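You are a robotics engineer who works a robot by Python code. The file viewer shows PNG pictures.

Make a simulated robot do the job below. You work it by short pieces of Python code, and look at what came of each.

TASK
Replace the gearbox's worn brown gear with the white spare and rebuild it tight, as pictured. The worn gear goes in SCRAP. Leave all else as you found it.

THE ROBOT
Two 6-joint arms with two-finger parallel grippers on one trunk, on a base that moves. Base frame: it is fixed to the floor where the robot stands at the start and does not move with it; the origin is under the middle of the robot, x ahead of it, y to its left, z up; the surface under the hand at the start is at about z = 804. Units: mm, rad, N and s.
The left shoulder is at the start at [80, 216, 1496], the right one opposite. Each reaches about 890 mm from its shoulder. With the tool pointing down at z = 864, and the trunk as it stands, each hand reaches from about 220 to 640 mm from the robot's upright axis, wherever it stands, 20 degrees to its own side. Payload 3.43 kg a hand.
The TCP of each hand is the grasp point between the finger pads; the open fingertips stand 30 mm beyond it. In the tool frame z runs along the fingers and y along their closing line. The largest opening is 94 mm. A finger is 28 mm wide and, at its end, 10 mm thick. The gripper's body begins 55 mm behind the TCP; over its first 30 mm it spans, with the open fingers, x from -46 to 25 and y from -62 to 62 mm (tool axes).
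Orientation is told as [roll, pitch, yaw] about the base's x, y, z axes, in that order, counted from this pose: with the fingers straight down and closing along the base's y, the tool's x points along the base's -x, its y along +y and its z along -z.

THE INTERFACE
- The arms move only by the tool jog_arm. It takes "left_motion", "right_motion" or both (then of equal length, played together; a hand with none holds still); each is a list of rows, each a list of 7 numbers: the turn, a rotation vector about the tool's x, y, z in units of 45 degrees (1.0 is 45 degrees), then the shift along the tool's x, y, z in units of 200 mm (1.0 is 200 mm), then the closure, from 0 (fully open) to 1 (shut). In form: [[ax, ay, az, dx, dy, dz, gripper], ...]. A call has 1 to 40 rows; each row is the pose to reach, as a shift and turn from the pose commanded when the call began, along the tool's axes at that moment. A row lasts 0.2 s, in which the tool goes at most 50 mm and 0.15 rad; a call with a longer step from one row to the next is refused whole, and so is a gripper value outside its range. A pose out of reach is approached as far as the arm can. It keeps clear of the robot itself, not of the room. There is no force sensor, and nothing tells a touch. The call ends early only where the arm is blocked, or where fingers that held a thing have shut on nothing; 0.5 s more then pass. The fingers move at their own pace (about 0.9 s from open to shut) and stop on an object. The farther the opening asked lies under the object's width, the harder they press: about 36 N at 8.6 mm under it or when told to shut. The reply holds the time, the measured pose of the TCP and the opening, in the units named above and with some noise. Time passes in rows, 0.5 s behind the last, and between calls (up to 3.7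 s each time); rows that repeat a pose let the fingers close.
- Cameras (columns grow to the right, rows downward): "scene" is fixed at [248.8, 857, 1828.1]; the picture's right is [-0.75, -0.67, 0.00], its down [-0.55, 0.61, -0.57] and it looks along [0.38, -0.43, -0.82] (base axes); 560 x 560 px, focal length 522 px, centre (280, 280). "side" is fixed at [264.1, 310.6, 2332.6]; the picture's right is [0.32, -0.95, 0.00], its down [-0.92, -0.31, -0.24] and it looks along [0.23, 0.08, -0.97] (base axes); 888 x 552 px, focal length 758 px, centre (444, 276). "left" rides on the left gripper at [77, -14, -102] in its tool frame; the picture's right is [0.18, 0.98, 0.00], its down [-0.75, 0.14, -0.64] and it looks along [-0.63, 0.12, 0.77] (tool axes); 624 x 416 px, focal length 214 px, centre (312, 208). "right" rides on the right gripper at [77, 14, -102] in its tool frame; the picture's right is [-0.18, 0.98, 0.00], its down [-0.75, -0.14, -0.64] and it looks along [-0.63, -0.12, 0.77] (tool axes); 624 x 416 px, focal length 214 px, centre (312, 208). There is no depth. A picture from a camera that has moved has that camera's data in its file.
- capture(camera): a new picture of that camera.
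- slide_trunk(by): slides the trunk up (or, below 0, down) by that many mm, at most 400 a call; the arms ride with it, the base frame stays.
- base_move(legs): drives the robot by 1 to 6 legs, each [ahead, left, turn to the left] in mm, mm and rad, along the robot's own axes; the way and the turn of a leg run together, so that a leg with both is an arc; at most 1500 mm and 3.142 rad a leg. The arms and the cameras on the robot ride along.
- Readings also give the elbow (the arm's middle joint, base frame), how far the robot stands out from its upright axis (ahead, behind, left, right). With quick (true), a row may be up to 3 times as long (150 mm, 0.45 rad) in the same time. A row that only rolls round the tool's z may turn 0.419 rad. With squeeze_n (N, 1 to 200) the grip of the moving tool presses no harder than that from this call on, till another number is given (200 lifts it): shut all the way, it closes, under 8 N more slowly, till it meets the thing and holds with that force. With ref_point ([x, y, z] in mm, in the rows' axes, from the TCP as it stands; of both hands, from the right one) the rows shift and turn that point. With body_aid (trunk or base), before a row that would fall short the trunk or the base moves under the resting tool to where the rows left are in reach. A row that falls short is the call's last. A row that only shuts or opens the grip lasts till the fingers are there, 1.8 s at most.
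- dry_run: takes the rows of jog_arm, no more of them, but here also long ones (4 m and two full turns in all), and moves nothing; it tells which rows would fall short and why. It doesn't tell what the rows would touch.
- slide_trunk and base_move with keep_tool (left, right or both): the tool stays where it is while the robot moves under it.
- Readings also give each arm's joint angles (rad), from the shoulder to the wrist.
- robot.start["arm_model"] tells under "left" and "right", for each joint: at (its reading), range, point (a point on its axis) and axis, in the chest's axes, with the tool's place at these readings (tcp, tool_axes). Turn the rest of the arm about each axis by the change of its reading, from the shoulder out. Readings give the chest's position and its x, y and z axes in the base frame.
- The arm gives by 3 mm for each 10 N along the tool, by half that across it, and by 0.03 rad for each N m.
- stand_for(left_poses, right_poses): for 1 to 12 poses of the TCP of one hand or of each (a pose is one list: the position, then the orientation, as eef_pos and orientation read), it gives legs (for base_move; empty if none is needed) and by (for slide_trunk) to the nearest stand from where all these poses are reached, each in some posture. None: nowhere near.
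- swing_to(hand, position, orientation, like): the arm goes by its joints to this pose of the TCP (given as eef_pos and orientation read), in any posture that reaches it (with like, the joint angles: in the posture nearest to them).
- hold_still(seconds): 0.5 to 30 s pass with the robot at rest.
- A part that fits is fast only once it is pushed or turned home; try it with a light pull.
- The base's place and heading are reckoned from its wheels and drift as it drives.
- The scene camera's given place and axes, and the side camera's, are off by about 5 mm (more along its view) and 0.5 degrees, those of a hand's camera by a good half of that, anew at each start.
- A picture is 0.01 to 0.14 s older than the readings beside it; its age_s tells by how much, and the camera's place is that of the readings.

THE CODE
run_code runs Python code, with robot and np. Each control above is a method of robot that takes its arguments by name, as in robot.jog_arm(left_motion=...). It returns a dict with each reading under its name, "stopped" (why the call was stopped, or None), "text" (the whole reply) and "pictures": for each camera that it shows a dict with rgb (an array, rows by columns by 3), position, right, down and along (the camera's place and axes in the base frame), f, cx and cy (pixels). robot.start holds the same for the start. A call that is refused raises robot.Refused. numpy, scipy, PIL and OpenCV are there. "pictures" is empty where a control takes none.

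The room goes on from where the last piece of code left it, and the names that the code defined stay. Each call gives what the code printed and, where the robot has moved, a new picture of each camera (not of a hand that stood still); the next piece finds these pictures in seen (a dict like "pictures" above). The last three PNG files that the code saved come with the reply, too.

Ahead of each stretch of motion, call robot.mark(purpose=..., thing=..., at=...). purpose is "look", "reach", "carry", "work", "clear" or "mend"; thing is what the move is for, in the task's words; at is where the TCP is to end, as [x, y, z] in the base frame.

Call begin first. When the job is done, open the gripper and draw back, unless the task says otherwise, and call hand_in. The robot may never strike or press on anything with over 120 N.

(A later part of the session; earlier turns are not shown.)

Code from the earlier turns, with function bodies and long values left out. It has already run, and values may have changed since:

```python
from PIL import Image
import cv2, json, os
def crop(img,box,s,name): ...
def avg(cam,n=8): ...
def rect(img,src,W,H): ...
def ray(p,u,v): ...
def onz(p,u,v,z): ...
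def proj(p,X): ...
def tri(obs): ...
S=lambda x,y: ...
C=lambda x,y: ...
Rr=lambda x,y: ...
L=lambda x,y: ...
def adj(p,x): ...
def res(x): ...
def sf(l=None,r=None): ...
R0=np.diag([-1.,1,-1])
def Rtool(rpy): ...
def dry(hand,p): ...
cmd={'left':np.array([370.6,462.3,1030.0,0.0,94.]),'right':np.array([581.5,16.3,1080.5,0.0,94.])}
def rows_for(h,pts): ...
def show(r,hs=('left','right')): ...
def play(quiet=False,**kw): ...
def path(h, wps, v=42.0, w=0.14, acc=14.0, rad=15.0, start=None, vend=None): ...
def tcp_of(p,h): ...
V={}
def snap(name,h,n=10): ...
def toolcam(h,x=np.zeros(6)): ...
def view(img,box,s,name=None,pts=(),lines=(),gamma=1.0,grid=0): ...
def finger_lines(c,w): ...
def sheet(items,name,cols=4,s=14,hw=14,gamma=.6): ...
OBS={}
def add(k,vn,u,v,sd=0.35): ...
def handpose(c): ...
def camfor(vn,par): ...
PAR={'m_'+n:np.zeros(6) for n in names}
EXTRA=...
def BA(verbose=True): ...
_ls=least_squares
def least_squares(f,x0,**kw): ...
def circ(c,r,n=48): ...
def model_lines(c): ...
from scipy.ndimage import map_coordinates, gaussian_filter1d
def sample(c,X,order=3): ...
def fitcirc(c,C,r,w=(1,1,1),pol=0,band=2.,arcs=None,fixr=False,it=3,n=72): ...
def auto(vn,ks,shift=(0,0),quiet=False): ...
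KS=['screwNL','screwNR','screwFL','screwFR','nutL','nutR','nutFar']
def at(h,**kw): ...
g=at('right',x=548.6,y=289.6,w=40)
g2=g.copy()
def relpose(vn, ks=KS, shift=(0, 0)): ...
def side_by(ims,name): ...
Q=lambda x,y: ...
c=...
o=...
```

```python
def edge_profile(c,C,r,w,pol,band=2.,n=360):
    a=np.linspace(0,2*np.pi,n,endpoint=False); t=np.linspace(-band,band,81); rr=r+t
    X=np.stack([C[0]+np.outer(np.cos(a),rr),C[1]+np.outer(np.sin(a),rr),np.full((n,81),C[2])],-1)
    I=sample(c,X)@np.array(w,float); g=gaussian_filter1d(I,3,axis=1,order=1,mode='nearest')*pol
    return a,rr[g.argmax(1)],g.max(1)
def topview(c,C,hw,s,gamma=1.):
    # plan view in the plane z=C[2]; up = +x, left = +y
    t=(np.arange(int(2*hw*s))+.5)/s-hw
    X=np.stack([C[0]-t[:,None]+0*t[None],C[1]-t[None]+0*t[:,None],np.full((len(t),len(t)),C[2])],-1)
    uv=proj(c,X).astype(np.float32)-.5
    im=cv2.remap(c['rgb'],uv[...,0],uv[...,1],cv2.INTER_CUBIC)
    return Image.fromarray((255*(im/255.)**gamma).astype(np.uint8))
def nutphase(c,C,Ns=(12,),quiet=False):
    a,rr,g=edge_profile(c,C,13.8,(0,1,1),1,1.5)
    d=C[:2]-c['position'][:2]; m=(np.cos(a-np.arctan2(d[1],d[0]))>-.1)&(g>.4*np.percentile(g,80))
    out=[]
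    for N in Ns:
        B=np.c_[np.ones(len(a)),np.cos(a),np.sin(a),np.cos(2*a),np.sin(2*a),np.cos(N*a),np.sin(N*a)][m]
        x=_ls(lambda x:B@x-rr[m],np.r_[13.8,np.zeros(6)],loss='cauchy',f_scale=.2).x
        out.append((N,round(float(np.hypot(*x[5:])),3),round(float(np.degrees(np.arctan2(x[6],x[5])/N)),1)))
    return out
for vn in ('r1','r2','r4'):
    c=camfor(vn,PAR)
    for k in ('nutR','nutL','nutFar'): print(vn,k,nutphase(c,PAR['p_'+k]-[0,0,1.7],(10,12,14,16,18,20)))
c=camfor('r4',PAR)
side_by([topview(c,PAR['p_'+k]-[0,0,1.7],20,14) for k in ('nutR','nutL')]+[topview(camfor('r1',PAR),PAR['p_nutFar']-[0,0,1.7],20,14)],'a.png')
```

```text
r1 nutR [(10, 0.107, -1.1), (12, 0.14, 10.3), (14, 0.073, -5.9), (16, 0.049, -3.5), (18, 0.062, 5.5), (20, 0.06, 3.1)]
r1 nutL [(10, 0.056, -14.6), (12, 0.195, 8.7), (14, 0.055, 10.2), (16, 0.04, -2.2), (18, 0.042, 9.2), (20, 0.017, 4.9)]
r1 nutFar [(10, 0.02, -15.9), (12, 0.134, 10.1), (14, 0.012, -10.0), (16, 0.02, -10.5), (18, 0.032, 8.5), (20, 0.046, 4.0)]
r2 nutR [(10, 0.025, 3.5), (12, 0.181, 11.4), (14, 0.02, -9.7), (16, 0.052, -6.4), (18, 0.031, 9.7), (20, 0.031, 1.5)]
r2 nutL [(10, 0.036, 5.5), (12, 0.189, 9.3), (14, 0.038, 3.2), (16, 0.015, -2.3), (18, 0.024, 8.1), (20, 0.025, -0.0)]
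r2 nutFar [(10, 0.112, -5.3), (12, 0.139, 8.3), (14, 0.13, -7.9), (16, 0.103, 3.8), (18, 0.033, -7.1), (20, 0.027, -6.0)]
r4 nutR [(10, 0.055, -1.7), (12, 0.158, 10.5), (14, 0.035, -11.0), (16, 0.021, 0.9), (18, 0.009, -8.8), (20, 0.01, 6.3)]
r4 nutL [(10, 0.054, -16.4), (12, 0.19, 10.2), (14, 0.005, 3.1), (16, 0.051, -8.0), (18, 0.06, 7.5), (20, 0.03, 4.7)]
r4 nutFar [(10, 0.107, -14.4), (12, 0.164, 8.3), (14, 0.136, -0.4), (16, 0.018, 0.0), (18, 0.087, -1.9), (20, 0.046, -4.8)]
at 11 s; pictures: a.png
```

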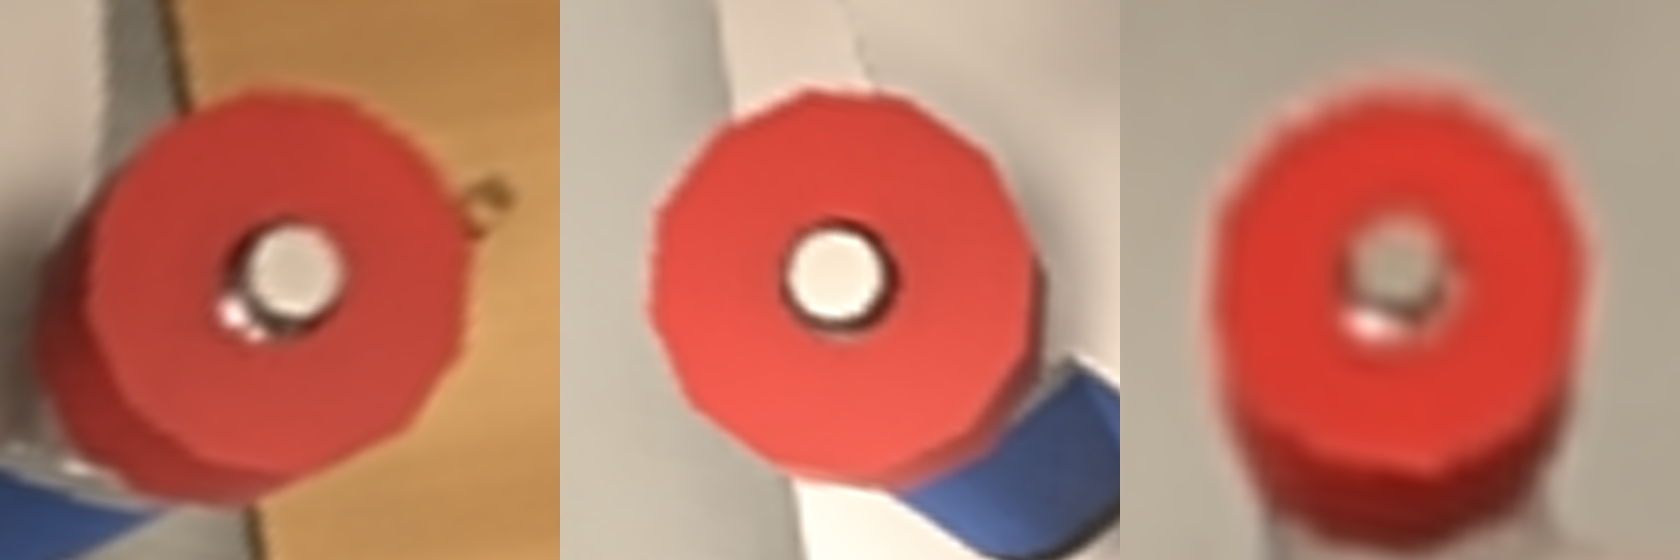

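```python
def dryp(h,pts):
    t=robot.dry_run(**{h+'_motion':rows_for(h,pts)})['text']
    if 'every row' not in t: print('DRY',t)
    return 'every row' in t
D=np.radians
pts=path('right',[[None,None,835.5]],v=10,acc=6,vend=2.5)
r=play(right=pts+[np.r_[pts[-1][:4],46]])
KNOB_PARK=cmd['right'].copy()
snap('r6','right',10)
NR=PAR['p_nutR']
for y0 in (-125.4,-95.4):
    pts=path('right',[[None,None,875],[560,120,965,D(y0)*.7,44],[NR[0],NR[1],968,D(y0),42],[NR[0],NR[1],929,D(y0),42]],rad=15,vend=8)
    if dryp('right',pts): break
print(y0,len(pts))
robot.mark(purpose='reach',thing='red nut (right)',at=[NR[0],NR[1],929])
r=play(right=pts)
snap('r7','right',14)
c=relpose('r7')
view(c['rgb'],(150,0,480,260),4.5,'a.png',lines=model_lines(c)[2:],gamma=.8)
```

```text
t=13.0 right cmd [628.  -14.  835.5   0.   46. ] pos [628.5, -13.7, 835.8] err [0.5 0.3 0.3] ori [0.003, -0.005, 0.0] w 45.4 q7 0.079 stop None
r6 cam-tcp [626.76 -14.95 836.09] mrad [ 3.78 -3.24  2.15] cmd [628.  -14.  835.5   0.   46. ]
-125.4 20
t=17.4 right cmd [526.25 229.75 929.    -2.19  42.  ] pos [527.4, 230.4, 927.8] err [ 1.15  0.65 -1.2 ] ori [0.001, -0.003, -2.19] w 42.5 q7 2.965 stop None
r7 cam-tcp [527.2  229.46 929.09] mrad [    2.17    -2.95 -2190.29] cmd [526.25 229.75 929.    -2.19  42.  ]
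r7 pose err [-0.37 -0.18 -1.13  0.48  2.3  -4.34] n 3 cost 0.6
at 17 s; pictures: scene, right, side, a.png
```

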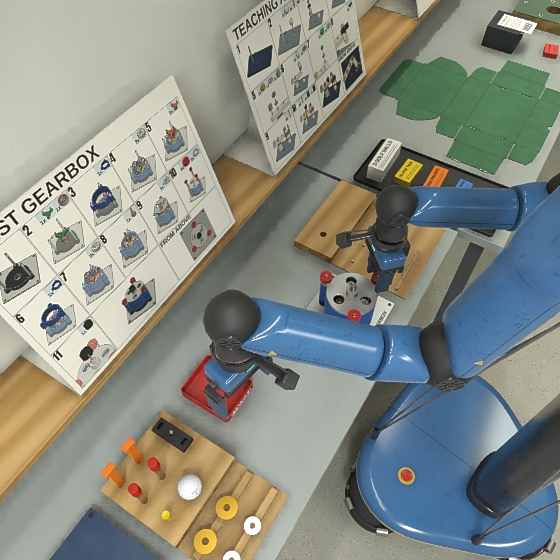

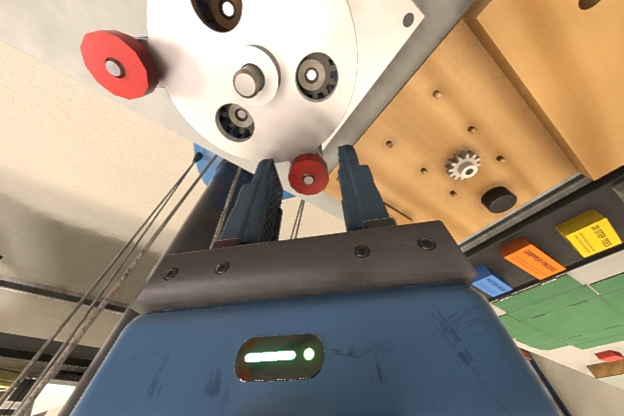

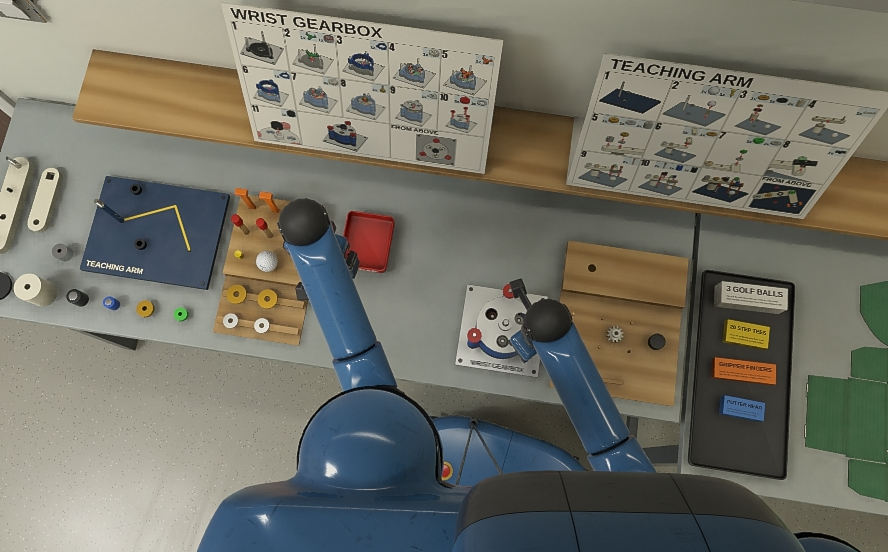

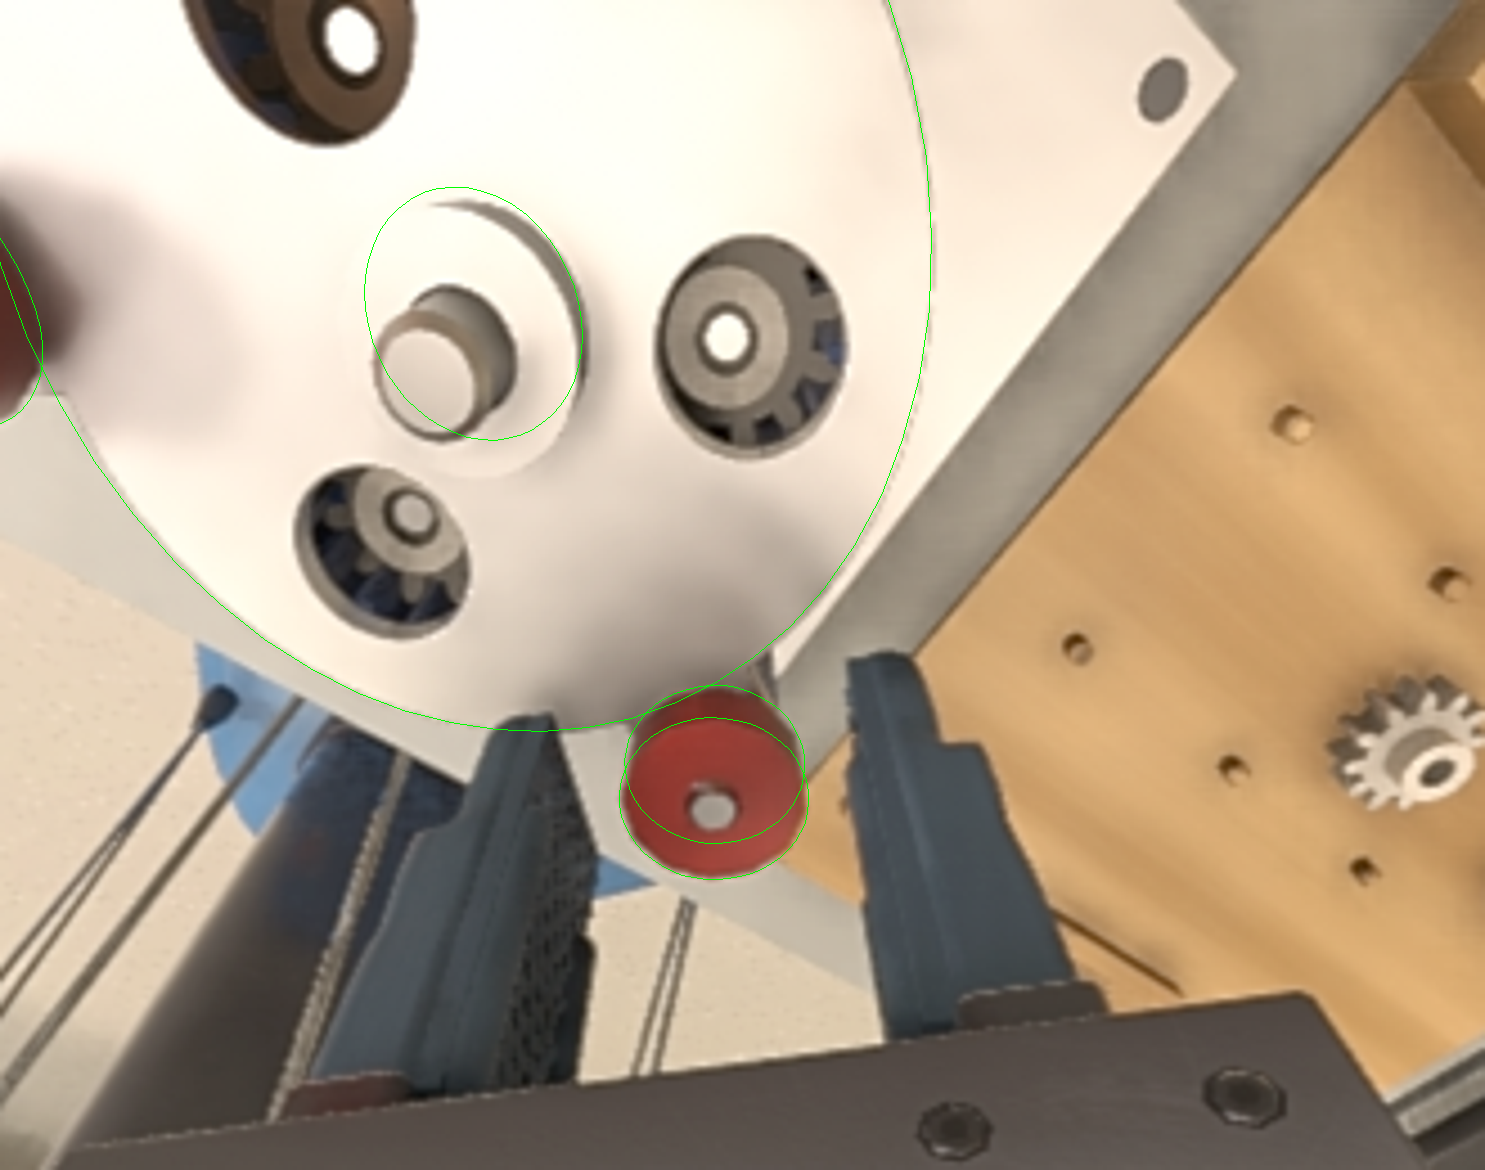

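```python
def auto2(vn,k,r,pol,w=(1,1,1),sd=.3,band=1.5,tol=.5):
    c=camfor(vn,PAR);o=fitcirc(c,PAR['p_'+k],r,pol=pol,w=w,band=band)
    good=o[3]>.7 and abs(o[1]-r)<tol
    print(vn,k,o[0]-PAR['p_'+k],'r %.2f res %.2f in %.2f'%o[1:],good)
    if good: add(k,vn,*proj(c,o[0]),sd)
auto2('r7','brown',2.7,-1);auto2('r7','pl3',2.7,-1);auto2('r7','pl2',2.7,-1);auto2('r7','spare',4,1);auto2('r6','spare',4,1)
c=camfor('r4',PAR);o=fitcirc(c,PAR['p_pl2'],3.8,pol=1);print(o);add('pl2','r4',*proj(c,o[0]),.4)
Q=lambda x,y:(150+x/4.5,y/4.5)
for k,(x,y) in dict(peg1=(1297,427),peg2=(1456,586),peg4=(1081,653),peg5=(1239,773)).items(): add(k,'r7',*Q(x,y),0.5)
BA(['m_r','p_','e_r','tilt','fin'])
```

```text
r7 brown [-0.19 -0.47  0.  ] r 2.75 res 0.06 in 1.00 True
r7 pl3 [0.08 0.45 0.  ] r 2.66 res 0.06 in 1.00 True
r7 pl2 [ 0.49 -0.09  0.  ] r 2.61 res 0.05 in 1.00 True
r7 spare [-0.87  1.13  0.  ] r 3.92 res 0.05 in 1.00 True
r6 spare [ 0.08 -0.19  0.  ] r 4.14 res 0.06 in 1.00 True
(array([518.8 , 284.49, 882.56]), np.float64(4.282740215117317), np.float64(0.05955294763466501), np.float64(1.0))
cost 41.64648384670052 370 166
m_right [ 2.7   1.43 -0.02 -3.32  0.8   1.15] +- [0.2  0.37 0.57 1.38 1.26 1.05]
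tilt_left [ 0.02  0.13 -0.14] +- [1.78 1.9  1.88]
tilt_right [-1.68  0.62 -2.32] +- [1.29 1.43 1.49]
fin [13.54  0.89 29.98] +- [0.1  0.15 0.47]
p_nutFar [611.72 300.12 911.49] +- [0.33 0.25 0.64]
p_nutR [526.28 229.72 911.48] +- [0.23 0.23 0.63]
p_nutL [508.06 338.9  911.49] +- [0.26 0.25 0.64]
p_knob [548.63 290.   928.46] +- [0.3  0.27 0.73]
p_spare [616.03  69.74 824.15] +- [0.32 0.3  0.71]
p_screwFR [639.7  228.91 805.87] +- [0.36 0.36 0.82]
p_screwFL [614.92 376.34 805.88] +- [0.5  0.37 0.82]
p_screwNL [467.43 351.74 805.88] +- [0.36 0.31 0.81]
p_hole [731.63 152.77 822.26] +- [0.72 0.62 0.95]
p_peg1 [630.77 161.57 808.85] +- [0.38 0.47 0.79]
p_peg2 [640.91 102.27 808.4 ] +- [0.42 0.44 0.83]
p_peg3 [650.59  43.44 808.9 ] +- [0.76 0.46 1.26]
p_brown [559.09 317.48 880.96] +- [0.3  0.28 0.89]
p_pl2 [519.29 284.48 881.78] +- [0.28 0.24 0.77]
p_pl3 [567.74 266.34 881.98] +- [0.29 0.27 0.88]
p_screwNR [492.01 204.39 805.87] +- [0.3  0.39 0.82]
p_peg4 [571.65 151.57 808.74] +- [0.46 0.62 1.2 ]
p_peg5 [581.6   92.83 808.77] +- [0.35 0.4  0.81]
p_peg6 [591.42  33.2  808.95] +- [0.44 0.38 1.06]
e_r1 [-0.32 -0.53 -0.11  0.78 -0.75  0.12] +- [0.22 0.21 0.25 0.82 0.83 1.12]
e_right0 [-0.08 -0.01  0.   -0.01 -0.02  1.57] +- [0.33 0.33 0.32 0.94 0.96 1.61]
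e_r2 [-0.28  0.44  0.02 -0.22  0.42  0.01] +- [0.19 0.19 0.22 0.82 0.83 1.11]
e_r3 [-0.02 -0.07  0.3  -0.38  0.27  0.03] +- [0.19 0.19 0.23 0.85 0.83 1.2 ]
e_r4 [ 0.41  0.16 -0.06 -0.44  0.07 -0.01] +- [0.19 0.19 0.24 0.85 0.84 1.21]
p_step [670.9  198.09 803.03] +- [1.02 1.48 1.56]
p_bc [473.52 165.19 801.28] +- [0.5  0.87 1.63]
e_r5 [ 0.25 -0.04  0.07  0.08 -0.09 -1.47] +- [0.28 0.27 0.32 0.98 1.   1.69]
e_r7 [-0.   -0.06 -0.44 -0.28  0.24 -1.  ] +- [0.33 0.23 0.22 0.94 0.97 1.31]
e_r6 [-0.02  0.09  0.05  0.04  0.01  0.  ] +- [0.28 0.28 0.32 0.99 1.   1.92]
at 17 s; pictures: none, as the robot has not moved
```

```python
def turn(h,dyaw,dz=0.,start=None,w=None,vmax=0.41,acc=.16,vend=None):
    p0=np.array(cmd[h] if start is None else start,float); ve=acc if vend is None else vend
    for n in range(1,80):
        k=np.arange(n); stp=np.minimum(np.minimum(acc*(k+1),ve+acc*(n-1-k)),vmax)
        if stp.sum()>=abs(dyaw): break
    f=np.cumsum(stp)/stp.sum(); out=[p0+np.array([0,0,dz*x,dyaw*x,0]) for x in f]
    if w is not None:
        for p in out: p[4]=w
    return out
robot.mark(purpose='work',thing='red nut (right)',at=[NR[0],NR[1],931])
r=play(right=[at('right',w=0)])
snap('r8','right',12)
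try: r=play(right=turn('right',D(165),1.0))
except robot.Refused as e:
    print('refused',e); r=play(right=turn('right',D(165),0))
snap('r9','right',12)
for vn in ('r8','r9'):
    try: c=relpose(vn,[k for k in KS if k!='nutR'])
    except Exception as e: print(e)
side_by([view(V[v]['rgb'],(265,130,355,220),8,gamma=.7) for v in ('r8','r9')],'a.png')
```

```text
t=18.3 right cmd [526.25 229.75 929.    -2.19   0.  ] pos [527.5, 230.5, 927.8] err [ 1.25  0.75 -1.2 ] ori [0.001, -0.003, -2.19] w 26.2 q7 2.965 stop None
r8 cam-tcp [527.4  229.59 929.03] mrad [    2.55    -3.5  -2190.28] cmd [526.25 229.75 929.    -2.19   0.  ]
t=20.5 right cmd [526.25 229.75 930.     0.69   0.  ] pos [527.2, 230.0, 928.3] err [ 0.95  0.25 -1.7 ] ori [0.0, -0.001, 0.693] w 26.2 q7 0.082 stop None
r9 cam-tcp [525.7  229.59 929.35] mrad [  1.31  -2.19 694.81] cmd [526.25 229.75 930.     0.69   0.  ]
r8 pose err [ 0.13  0.01 -0.57 -0.02  0.05 -1.27] n 2 cost 0.0
r9 pose err [ 0.13  0.53 -1.02 -0.08 -0.08  2.5 ] n 2 cost 0.1
at 20 s; pictures: scene, right, side, a.png
```

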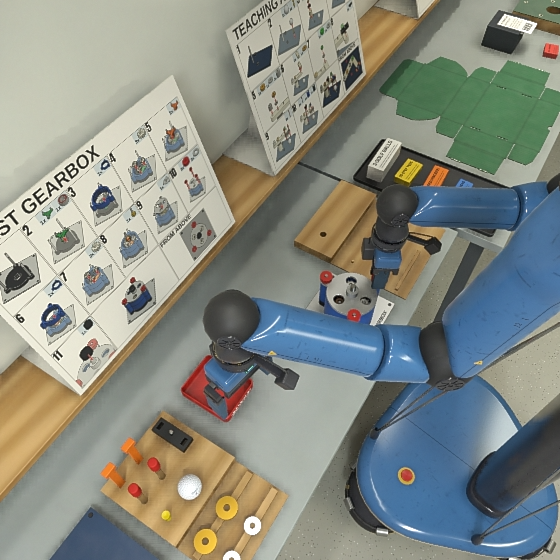

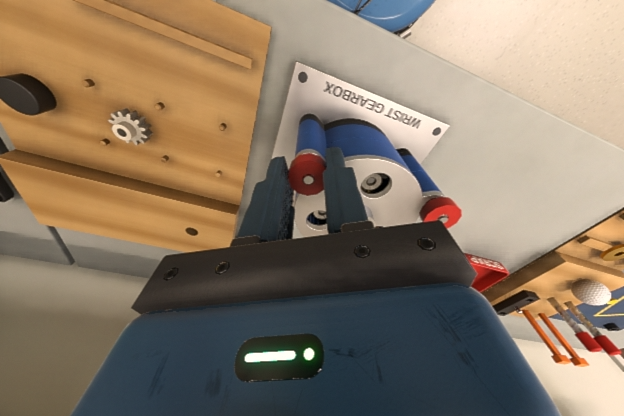

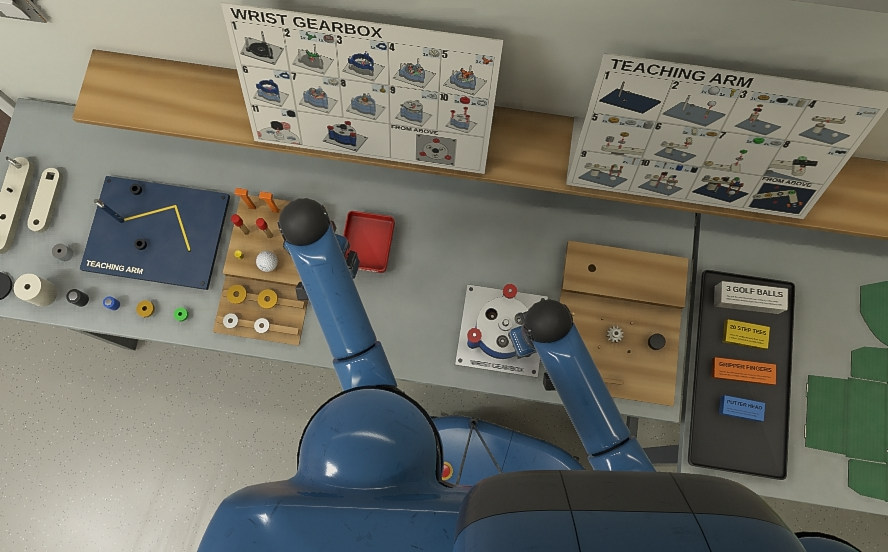

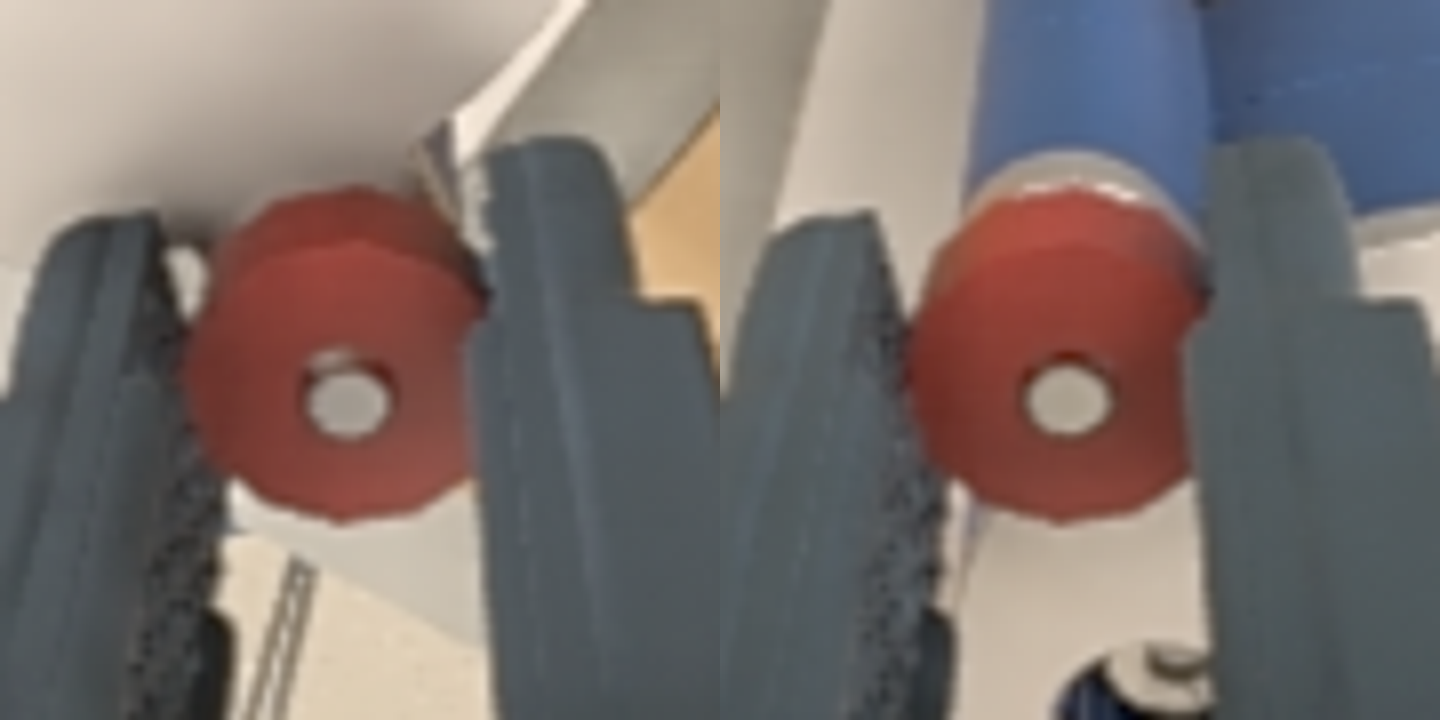

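```python
r=play(right=turn('right',D(165),1.8))
snap('r10','right',12)
def handcam(vn):
    # camera in a frame that rides with the tool: origin TCP, axes as the base's at yaw 0
    h=V[vn]['hand'];t=toolcam(h,PAR['m_'+h])
    c={k:(R0@t[k] if k in('position','right','down','along') else t[k]) for k in t}; c['rgb']=V[vn]['rgb']; return c
def nut_in_hand(vn,z=-19.3):
    c=handcam(vn)
    n=fitcirc(c,[0,0,z],13.8,w=(1,-.5,-.5),pol=-1,arcs=[(-55,55)],fixr=True)
    s=fitcirc(c,[0,0,z+1.5],3.1,w=(0,1,1),pol=-1,band=2.5,arcs=[(-80,80)],fixr=True)
    print(vn,'nut',n[0][:2],'stud',s[0][:2],'in %.2f'%s[3],'stud above nut %.2f'%(1.5+(s[0][0]-n[0][0])*120/77))
for vn in ('r8','r9','r10'):
    nut_in_hand(vn)
    try: c=relpose(vn,[k for k in KS if k!='nutR'])
    except Exception as e: print(e)
side_by([view(V[v]['rgb'],(265,130,355,220),8,gamma=.7) for v in ('r9','r10')],'a.png')
```

```text
t=22.6 right cmd [526.25 229.75 931.8    3.57   0.  ] pos [528.2, 229.3, 930.2] err [ 1.95 -0.45 -1.6 ] ori [0.001, -0.003, -2.714] w 26.2 q7 -2.796 stop None
r10 cam-tcp [528.08 229.07 930.26] mrad [    0.72    -3.55 -2711.24] cmd [526.25 229.75 931.8    3.57   0.  ]
r8 nut [-0.13  0.49] stud [ 0.65 -0.1 ] in 1.00 stud above nut 2.73
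r8 pose err [ 0.13  0.01 -0.57 -0.02  0.05 -1.28] n 2 cost 0.0
r9 nut [-0.13 -0.23] stud [ 0.45 -0.07] in 1.00 stud above nut 2.40
r9 pose err [ 0.17  0.46 -1.38  0.93 -0.06  2.86] n 3 cost 0.4
r10 nut [ 0.55 -0.43] stud [0.06 0.04] in 1.00 stud above nut 0.73
r10 pose err [ 0.63 -0.83 -1.12 -0.14 -0.03 -2.38] n 1 cost 0.1
at 23 s; pictures: scene, right, side, a.png
```

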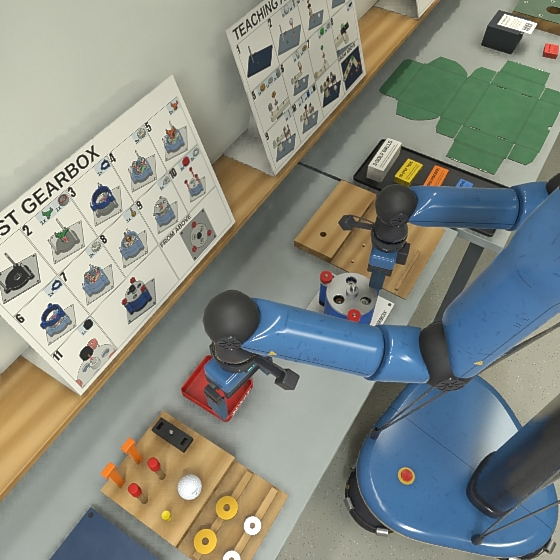

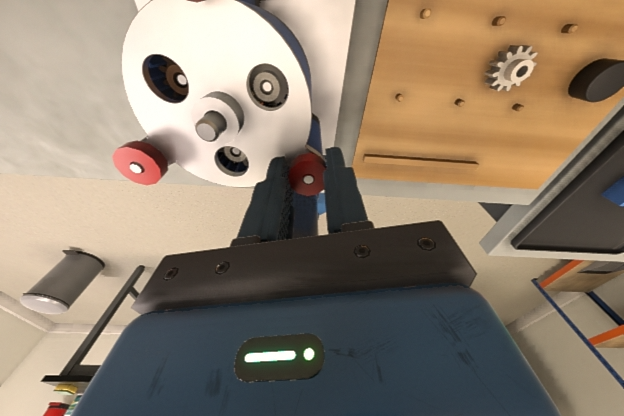

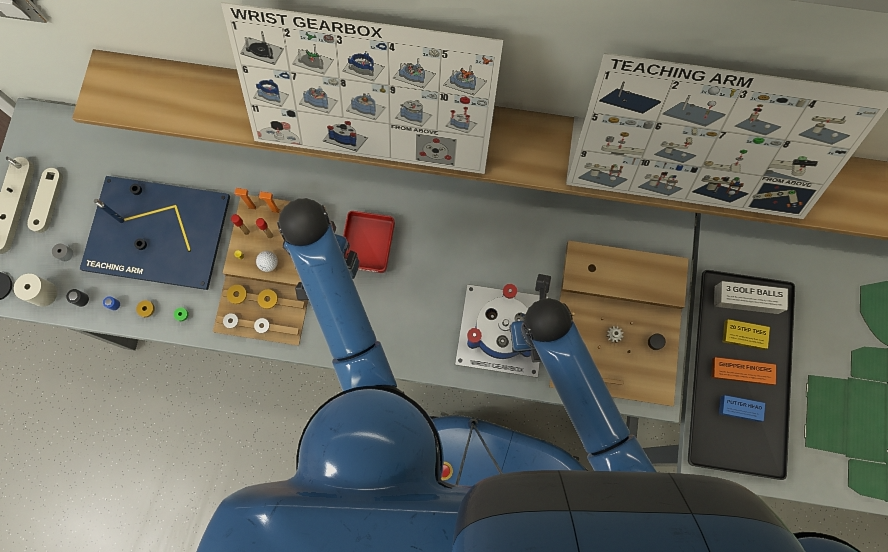

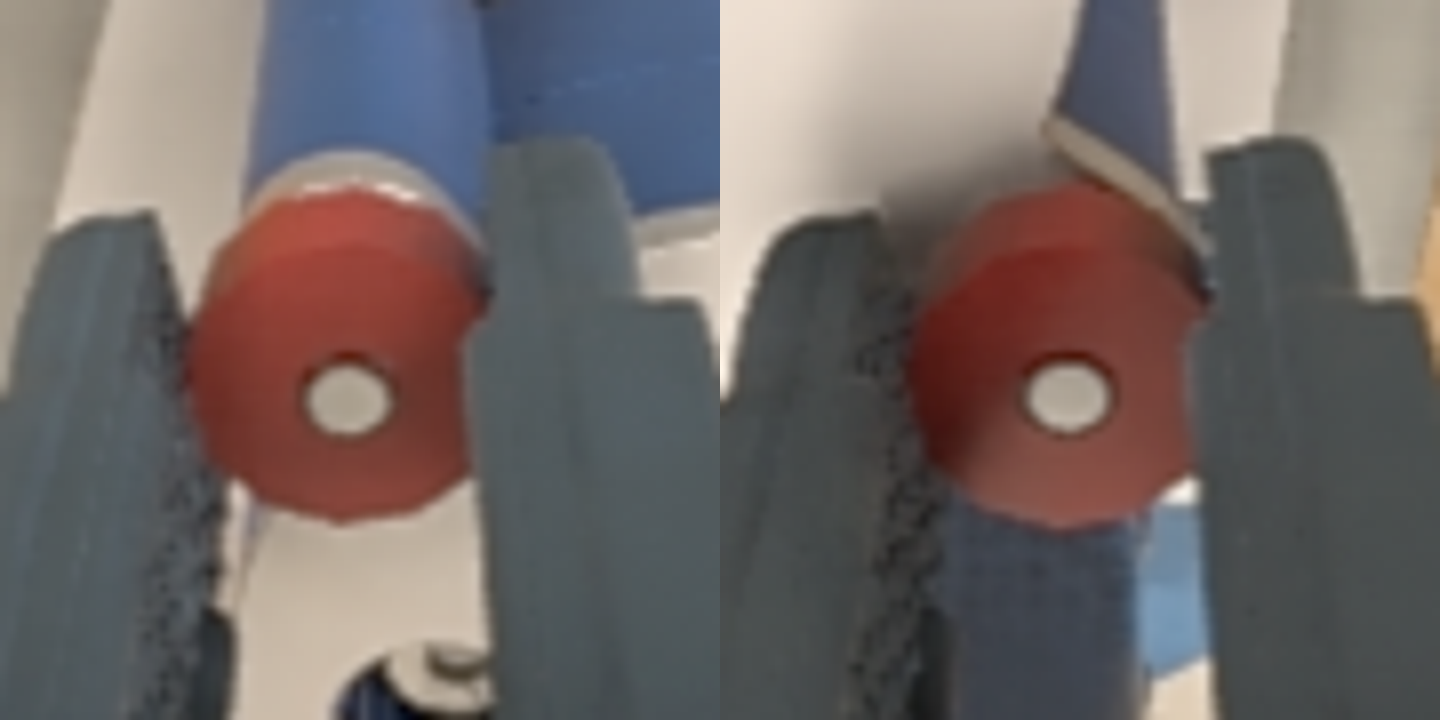

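```python
G=(PAR['p_nutL']+PAR['p_nutR']+PAR['p_nutFar'])/3; TH=np.arctan2(*(PAR['p_nutFar']-G)[1::-1]); print(G,np.degrees(TH))
for i,a in enumerate((60,180,300)): PAR['p_win%d'%i]=np.array([G[0]+34*np.cos(TH+D(a)),G[1]+34*np.sin(TH+D(a)),894.])
for vn,ws in dict(r1=(0,1),r2=(1,),r3=(1,),r4=(1,),r7=(1,2),r8=(1,2),r9=(1,),r10=(0,1,2)).items():
    for i in ws: auto2(vn,'win%d'%i,12,1,band=2.5,sd=.2,tol=.6)
for vn in ('r8','r9','r10'): auto2(vn,'spare',4,1)
for k in ('brown','pl3','pl2'): auto2('r10',k,2.7,-1);auto2('r8',k,2.7,-1)
auto('r9',['screwNR','screwNL','nutL'])
```

```text
[548.68 289.58 911.49] 9.496310035855327
r1 win0 [-0.74 -0.93  0.  ] r 11.72 res 0.07 in 0.96 True
r1 win1 [0.12 0.72 0.  ] r 11.24 res 0.11 in 0.93 False
r2 win1 [-0.43  0.89  0.  ] r 11.01 res 0.13 in 0.92 False
r3 win1 [-0.44  0.86  0.  ] r 11.02 res 0.14 in 0.89 False
r4 win1 [-0.43  0.71  0.  ] r 11.03 res 0.13 in 0.88 False
r7 win1 [1.45 0.23 0.  ] r 12.01 res 0.06 in 0.99 True
r7 win2 [-0.66  0.84  0.  ] r 12.00 res 0.07 in 1.00 True
r8 win1 [1.44 0.21 0.  ] r 11.99 res 0.07 in 0.93 True
r8 win2 [-0.67  0.8   0.  ] r 12.02 res 0.07 in 1.00 True
r9 win1 [ 0.48 -0.29  0.  ] r 11.82 res 0.13 in 1.00 True
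r10 win0 [ 0.24 -1.79  0.  ] r 12.00 res 0.06 in 1.00 True
r10 win1 [ 1.59 -0.59  0.  ] r 12.03 res 0.07 in 1.00 True
r10 win2 [-0.29 -0.05  0.  ] r 12.13 res 0.06 in 1.00 True
r8 spare [-0.16  0.4   0.  ] r 3.90 res 0.06 in 1.00 True
r9 spare [0.14 0.66 0.  ] r 4.01 res 0.06 in 1.00 True
r10 spare [ 0.46 -2.11  0.  ] r 4.07 res 0.07 in 1.00 True
r10 brown [ 0.37 -0.38  0.  ] r 2.62 res 0.06 in 1.00 True
r8 brown [ 0.04 -0.09  0.  ] r 2.71 res 0.06 in 1.00 True
r10 pl3 [ 0.48 -0.97  0.  ] r 2.65 res 0.06 in 1.00 True
r8 pl3 [ 0.03 -0.    0.  ] r 2.65 res 0.06 in 1.00 True
r10 pl2 [-0.05 -0.62  0.  ] r 2.54 res 0.06 in 0.82 True
r8 pl2 [ 0.01 -0.    0.  ] r 2.59 res 0.06 in 1.00 True
r9 screwNR d [-0.02  0.03] r 4.31 res 0.07 in 1.00 
r9 screwNL d [-0.01 -0.11] r 4.23 res 0.07 in 1.00 
r9 nutL d [0.03 0.14] r 2.99 res 0.18 in 0.68 SKIP
at 23 s; pictures: none, as the robot has not moved
```

```python
def arc_to(c,X,half=80,away=False):
    d=c['position'][:2]-np.array(X[:2]); a=np.degrees(np.arctan2(d[1],d[0]))+(180 if away else 0); return [(a-half,a+half)]
def measure(vn,ks,quiet=True):
    c=camfor(vn,PAR);got=[]
    for k in ks:
        X=PAR['p_'+k]; uv=proj(c,X); OBS.pop((k,vn),None)
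        if (X-c['position'])@c['along']<20 or not(6<uv[0]<618 and 4<uv[1]<410): continue
        if k.startswith('screw'): o=fitcirc(c,X,4.2,pol=1,band=3.); r0,sd=4.2,.2
        elif k.startswith('nut'): o=fitcirc(c,X,3.1,w=(0,1,1),pol=-1,band=2.); r0,sd=3.1,.3
        elif k.startswith('win'): o=fitcirc(c,X,12,pol=1,band=2.5,arcs=arc_to(c,X),fixr=True); r0,sd=12,.2
        elif k=='spare': o=fitcirc(c,X,4,pol=1,band=2.5); r0,sd=4,.3
        else: o=fitcirc(c,X,2.7,pol=-1,band=1.5); r0,sd=2.67,.25
        good=o[3]>.8 and abs(o[1]-r0)<.35 and np.linalg.norm(o[0]-X)<4
        if not quiet: print(vn,k,o[0]-X,'r %.2f res %.2f in %.2f'%o[1:],good)
        if good: add(k,vn,*proj(c,o[0]),sd); got.append(k)
    return got
WIN=['win0','win1','win2'];PINS=['brown','pl2','pl3']
for vn in ('r1','r2','r3','r4','r7','r8','r9','r10'): print(vn,measure(vn,WIN))
EXTRA.append(lambda p:[(p['p_win0'][2]-p['p_win%d'%i][2])/.05 for i in (1,2)]+[(p['p_brown'][2]-p['p_pl%d'%i][2])/.1 for i in (2,3)])
BA(['m_r','p_n','p_w','p_br','p_pl','e_r','tilt','fin'])
```

```text
r1 ['win0', 'win1']
r2 ['win1']
r3 ['win1']
r4 ['win1']
r7 ['win1', 'win2']
r8 ['win1', 'win2']
r9 ['win1']
r10 ['win0', 'win1', 'win2']
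cost 62.267338192084424 448 193
m_right [ 2.75  1.32  0.05 -3.98  0.48  1.2 ] +- [0.17 0.35 0.49 1.18 1.1  1.02]
tilt_left [-0.1   0.19 -0.25] +- [1.77 1.9  1.88]
tilt_right [-2.75  1.37 -2.61] +- [1.17 1.35 1.45]
fin [13.54  0.87 29.97] +- [0.09 0.13 0.47]
p_nutFar [611.49 299.97 912.01] +- [0.27 0.23 0.58]
p_nutR [526.17 229.74 911.99] +- [0.17 0.19 0.57]
p_nutL [508.03 338.76 912.04] +- [0.2  0.22 0.57]
p_brown [559.03 317.16 882.12] +- [0.22 0.21 0.61]
p_pl2 [519.08 284.37 882.15] +- [0.21 0.19 0.61]
p_pl3 [567.56 266.18 882.11] +- [0.19 0.19 0.62]
e_r1 [-0.39 -0.53 -0.03  0.78 -0.89 -0.14] +- [0.2  0.19 0.24 0.79 0.81 1.02]
e_right0 [-0.11  0.03  0.21  0.19  0.02  1.7 ] +- [0.33 0.33 0.31 0.93 0.96 1.6 ]
e_r2 [-0.24  0.39  0.26 -0.35  0.65 -0.39] +- [0.18 0.17 0.2  0.79 0.8  1.02]
e_r3 [ 0.02 -0.11  0.51 -0.48  0.51 -0.31] +- [0.18 0.17 0.22 0.83 0.81 1.14]
e_r4 [ 0.46  0.15  0.11 -0.62  0.3  -0.38] +- [0.18 0.17 0.23 0.83 0.81 1.14]
e_r5 [ 0.24 -0.02  0.16  0.17 -0.07 -1.31] +- [0.27 0.26 0.32 0.98 1.   1.68]
e_r7 [-0.11 -0.07  0.07 -0.27 -0.04 -0.25] +- [0.2  0.17 0.18 0.86 0.89 1.07]
e_r6 [ 0.05  0.14  0.11  0.09  0.01 -0.18] +- [0.28 0.28 0.32 0.99 1.   1.92]
e_r8 [ 0.05  0.01  0.08 -0.45 -0.14 -0.19] +- [0.2  0.17 0.19 0.87 0.89 1.09]
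e_r9 [-0.14  0.15 -0.5   0.07 -0.39  1.08] +- [0.18 0.21 0.21 0.9  0.9  1.14]
e_r10 [ 0.09 -0.1  -1.25  0.37  0.4  -0.54] +- [0.22 0.18 0.2  0.88 0.96 1.13]
p_win0 [560.1  320.35 893.72] +- [0.23 0.22 0.57]
p_win1 [516.05 284.05 893.71] +- [0.17 0.16 0.57]
p_win2 [569.51 264.01 893.72] +- [0.17 0.17 0.57]
at 23 s; pictures: none, as the robot has not moved
```

```python
def track(vn,ks,keep=False,quiet=False,e0=None):
    PAR['e_'+vn]=np.zeros(6) if e0 is None else np.array(e0,float)
    for it in range(2):
        got=measure(vn,ks); ob=[(k,OBS[(k,vn)]) for k in got]
        if not ob: print(vn,'no features'); break
        def f(e):
            p=dict(PAR);p['e_'+vn]=e;c=camfor(vn,p)
            return np.r_[e/[1.5,1.5,4,.002,.002,.02],np.concatenate([(proj(c,PAR['p_'+k])-o[:2])/o[2] for k,o in ob])]
        s=_ls(f,PAR['e_'+vn],x_scale=[1,1,1,.003,.003,.003]); PAR['e_'+vn]=s.x
    e=PAR['e_'+vn]; V[vn]['cam']=camfor(vn,PAR); V[vn]['e']=e
    if not quiet and ob: print(vn,'pose err',e*[1,1,1,1e3,1e3,1e3],got,'cost %.1f'%s.cost)
    if not keep:
        for k in ks: OBS.pop((k,vn),None)
        PAR.pop('e_'+vn)
    return e,len(ob)
FE=WIN+PINS+['spare','screwNL','screwNR','screwFL','screwFR']
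track('r8',FE+['nutL'],True);track('r10',FE+['nutL'],True)
PITCH=1.25; STROKE=D(330); RISE=PITCH*330/360
cnt={'n':10}
def nxt(h='r'):
    cnt['n']+=1; return h+str(cnt['n'])
def unscrew_stroke(zg,bias=2.5):
    p=[at('right',w=37,z=zg+.6)]
    p+=turn('right',-STROKE,zg-p[-1][2],start=p[-1])
    p+=[np.r_[p[-1][:4],0]]
    p+=turn('right',STROKE,RISE+bias,start=p[-1])
    return play(right=p)
NS={'nutR':1}
for k in range(2):
    unscrew_stroke(929+RISE*NS['nutR']); NS['nutR']+=1
    vn=nxt();snap(vn,'right',10); e,n=track(vn,FE+['nutL'],e0=[0,0,-1.2,0,0,0]); nut_in_hand(vn)
    if e[2]>-1.3: break
print(NS)
side_by([view(V[v]['rgb'],(265,130,355,220),8,gamma=.7) for v in ('r10',vn)],'a.png')
```

```text
r8 pose err [ 0.03  0.    0.16 -0.54 -0.24 -0.28] ['win1', 'win2', 'brown', 'pl2', 'pl3', 'spare', 'screwFR', 'nutL'] cost 1.0
r10 pose err [ 0.03 -0.06 -1.5   0.69 -0.02 -0.39] ['win0', 'win1', 'win2', 'brown', 'pl2', 'pl3', 'spare', 'nutL'] cost 1.7
t=30.5 right cmd [526.25 229.75 933.79   3.57   0.  ] pos [528.0, 229.9, 931.4] err [ 1.75  0.15 -2.39] ori [0.001, 0.003, -2.711] w 26.2 q7 -2.798 stop None
r11 cam-tcp [527.5  229.16 930.98] mrad [    1.3      1.29 -2708.99] cmd [526.25 229.75 933.79   3.57   0.  ]
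r11 pose err [ 0.12 -0.04 -1.94  0.94 -0.39  3.34] ['win0', 'win1', 'win2', 'brown', 'pl3', 'spare', 'nutL'] cost 2.1
r11 nut [ 0.35 -0.56] stud [-0.84  0.19] in 1.00 stud above nut -0.36
t=38.4 right cmd [526.25 229.75 934.94   3.57   0.  ] pos [527.9, 230.6, 932.8] err [ 1.65  0.85 -2.14] ori [0.001, 0.001, -2.711] w 26.3 q7 -2.8 stop None
r12 cam-tcp [528.89 229.04 932.91] mrad [    1.9     -0.39 -2707.79] cmd [526.25 229.75 934.94   3.57   0.  ]
r12 pose err [ 1.02  0.37 -1.37  0.26 -0.31  3.35] ['win0', 'win1', 'win2', 'brown', 'pl3', 'spare', 'nutL'] cost 1.5
r12 nut [ 0.88 -0.38] stud [-0.89  0.35] in 1.00 stud above nut -1.26
{'nutR': 3}
at 38 s; pictures: scene, right, side, a.png
```

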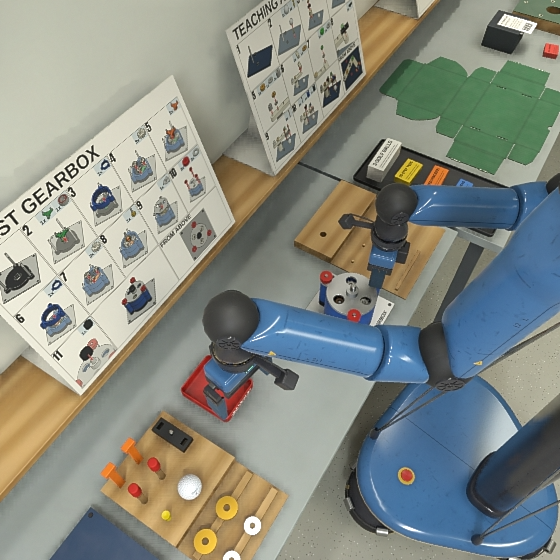

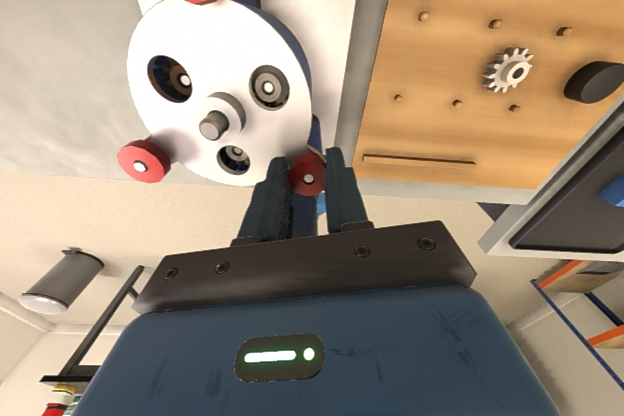

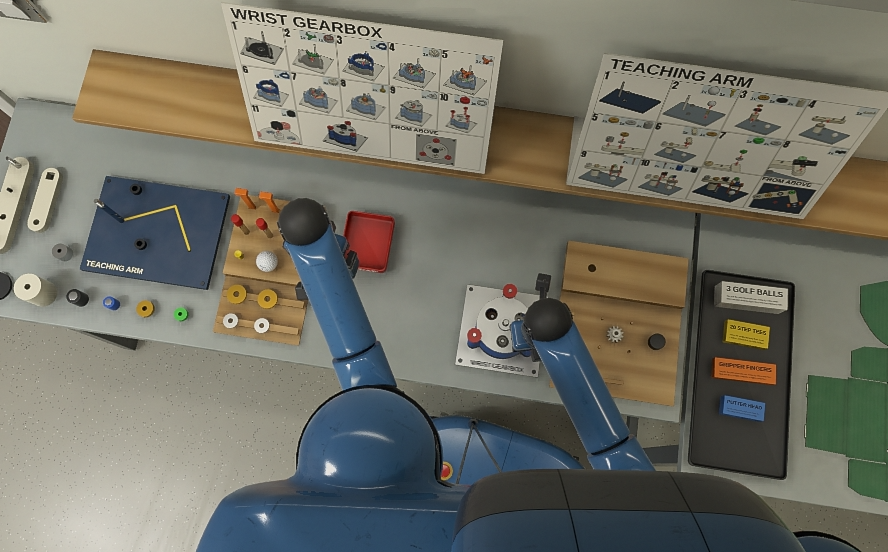

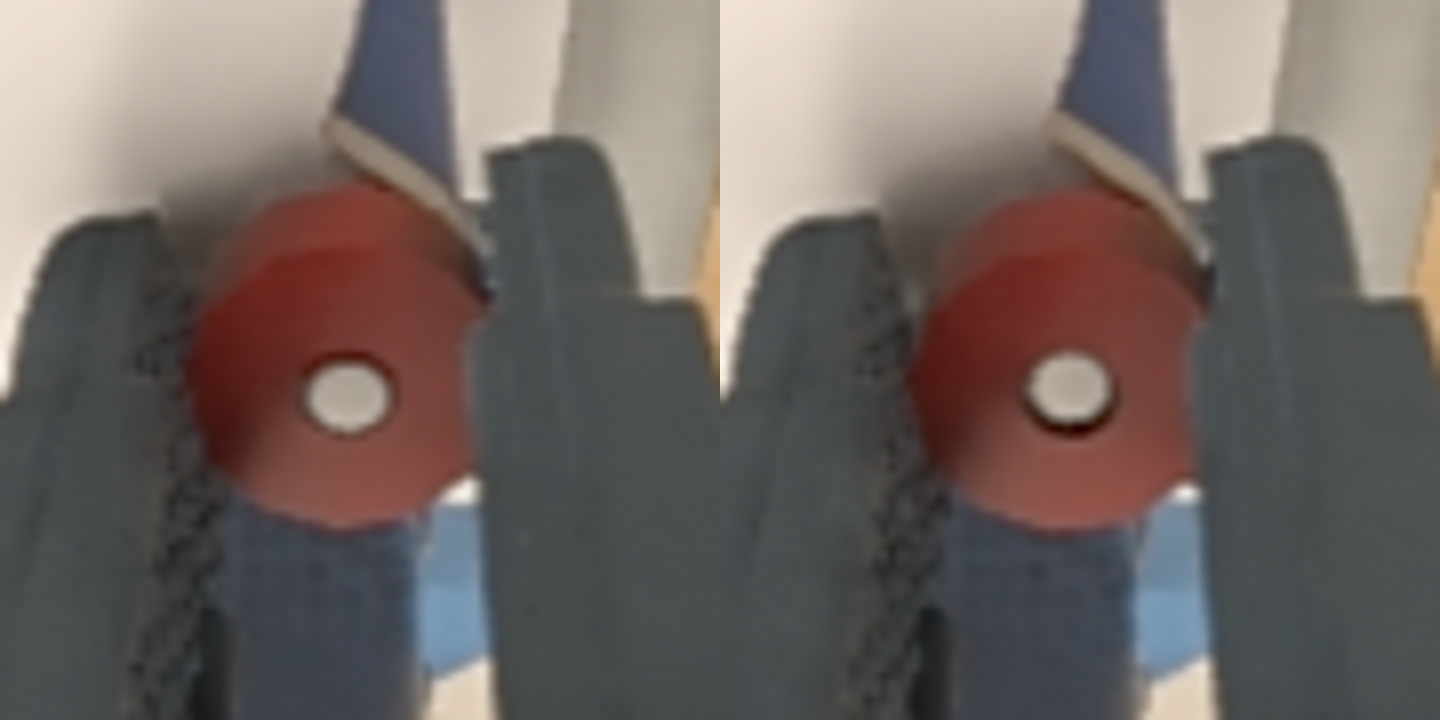

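```python
r=play(right=[at('right',dz=1.5),at('right',dz=3)])
vn=nxt();snap(vn,'right',10); e,n=track(vn,FE+['nutL'],e0=[0,0,-2.5,0,0,0]); nut_in_hand(vn)
side_by([view(V[v]['rgb'],(265,130,355,220),8,gamma=.7) for v in ('r12',vn)],'a.png')
```

```text
t=39.0 right cmd [526.25 229.75 937.94   3.57   0.  ] pos [527.9, 230.6, 932.8] err [ 1.65  0.85 -5.14] ori [0.002, 0.002, -2.711] w 26.3 q7 -2.798 stop None
r13 cam-tcp [528.92 228.97 932.96] mrad [    2.06     0.15 -2709.23] cmd [526.25 229.75 937.94   3.57   0.  ]
r13 pose err [ 1.02  0.37 -4.34  0.08 -0.78  3.44] ['win0', 'win1', 'win2', 'brown', 'pl2', 'pl3', 'spare', 'nutL'] cost 2.6
r13 nut [ 0.88 -0.49] stud [-0.93  0.36] in 1.00 stud above nut -1.32
at 39 s; pictures: scene, side, a.png
```

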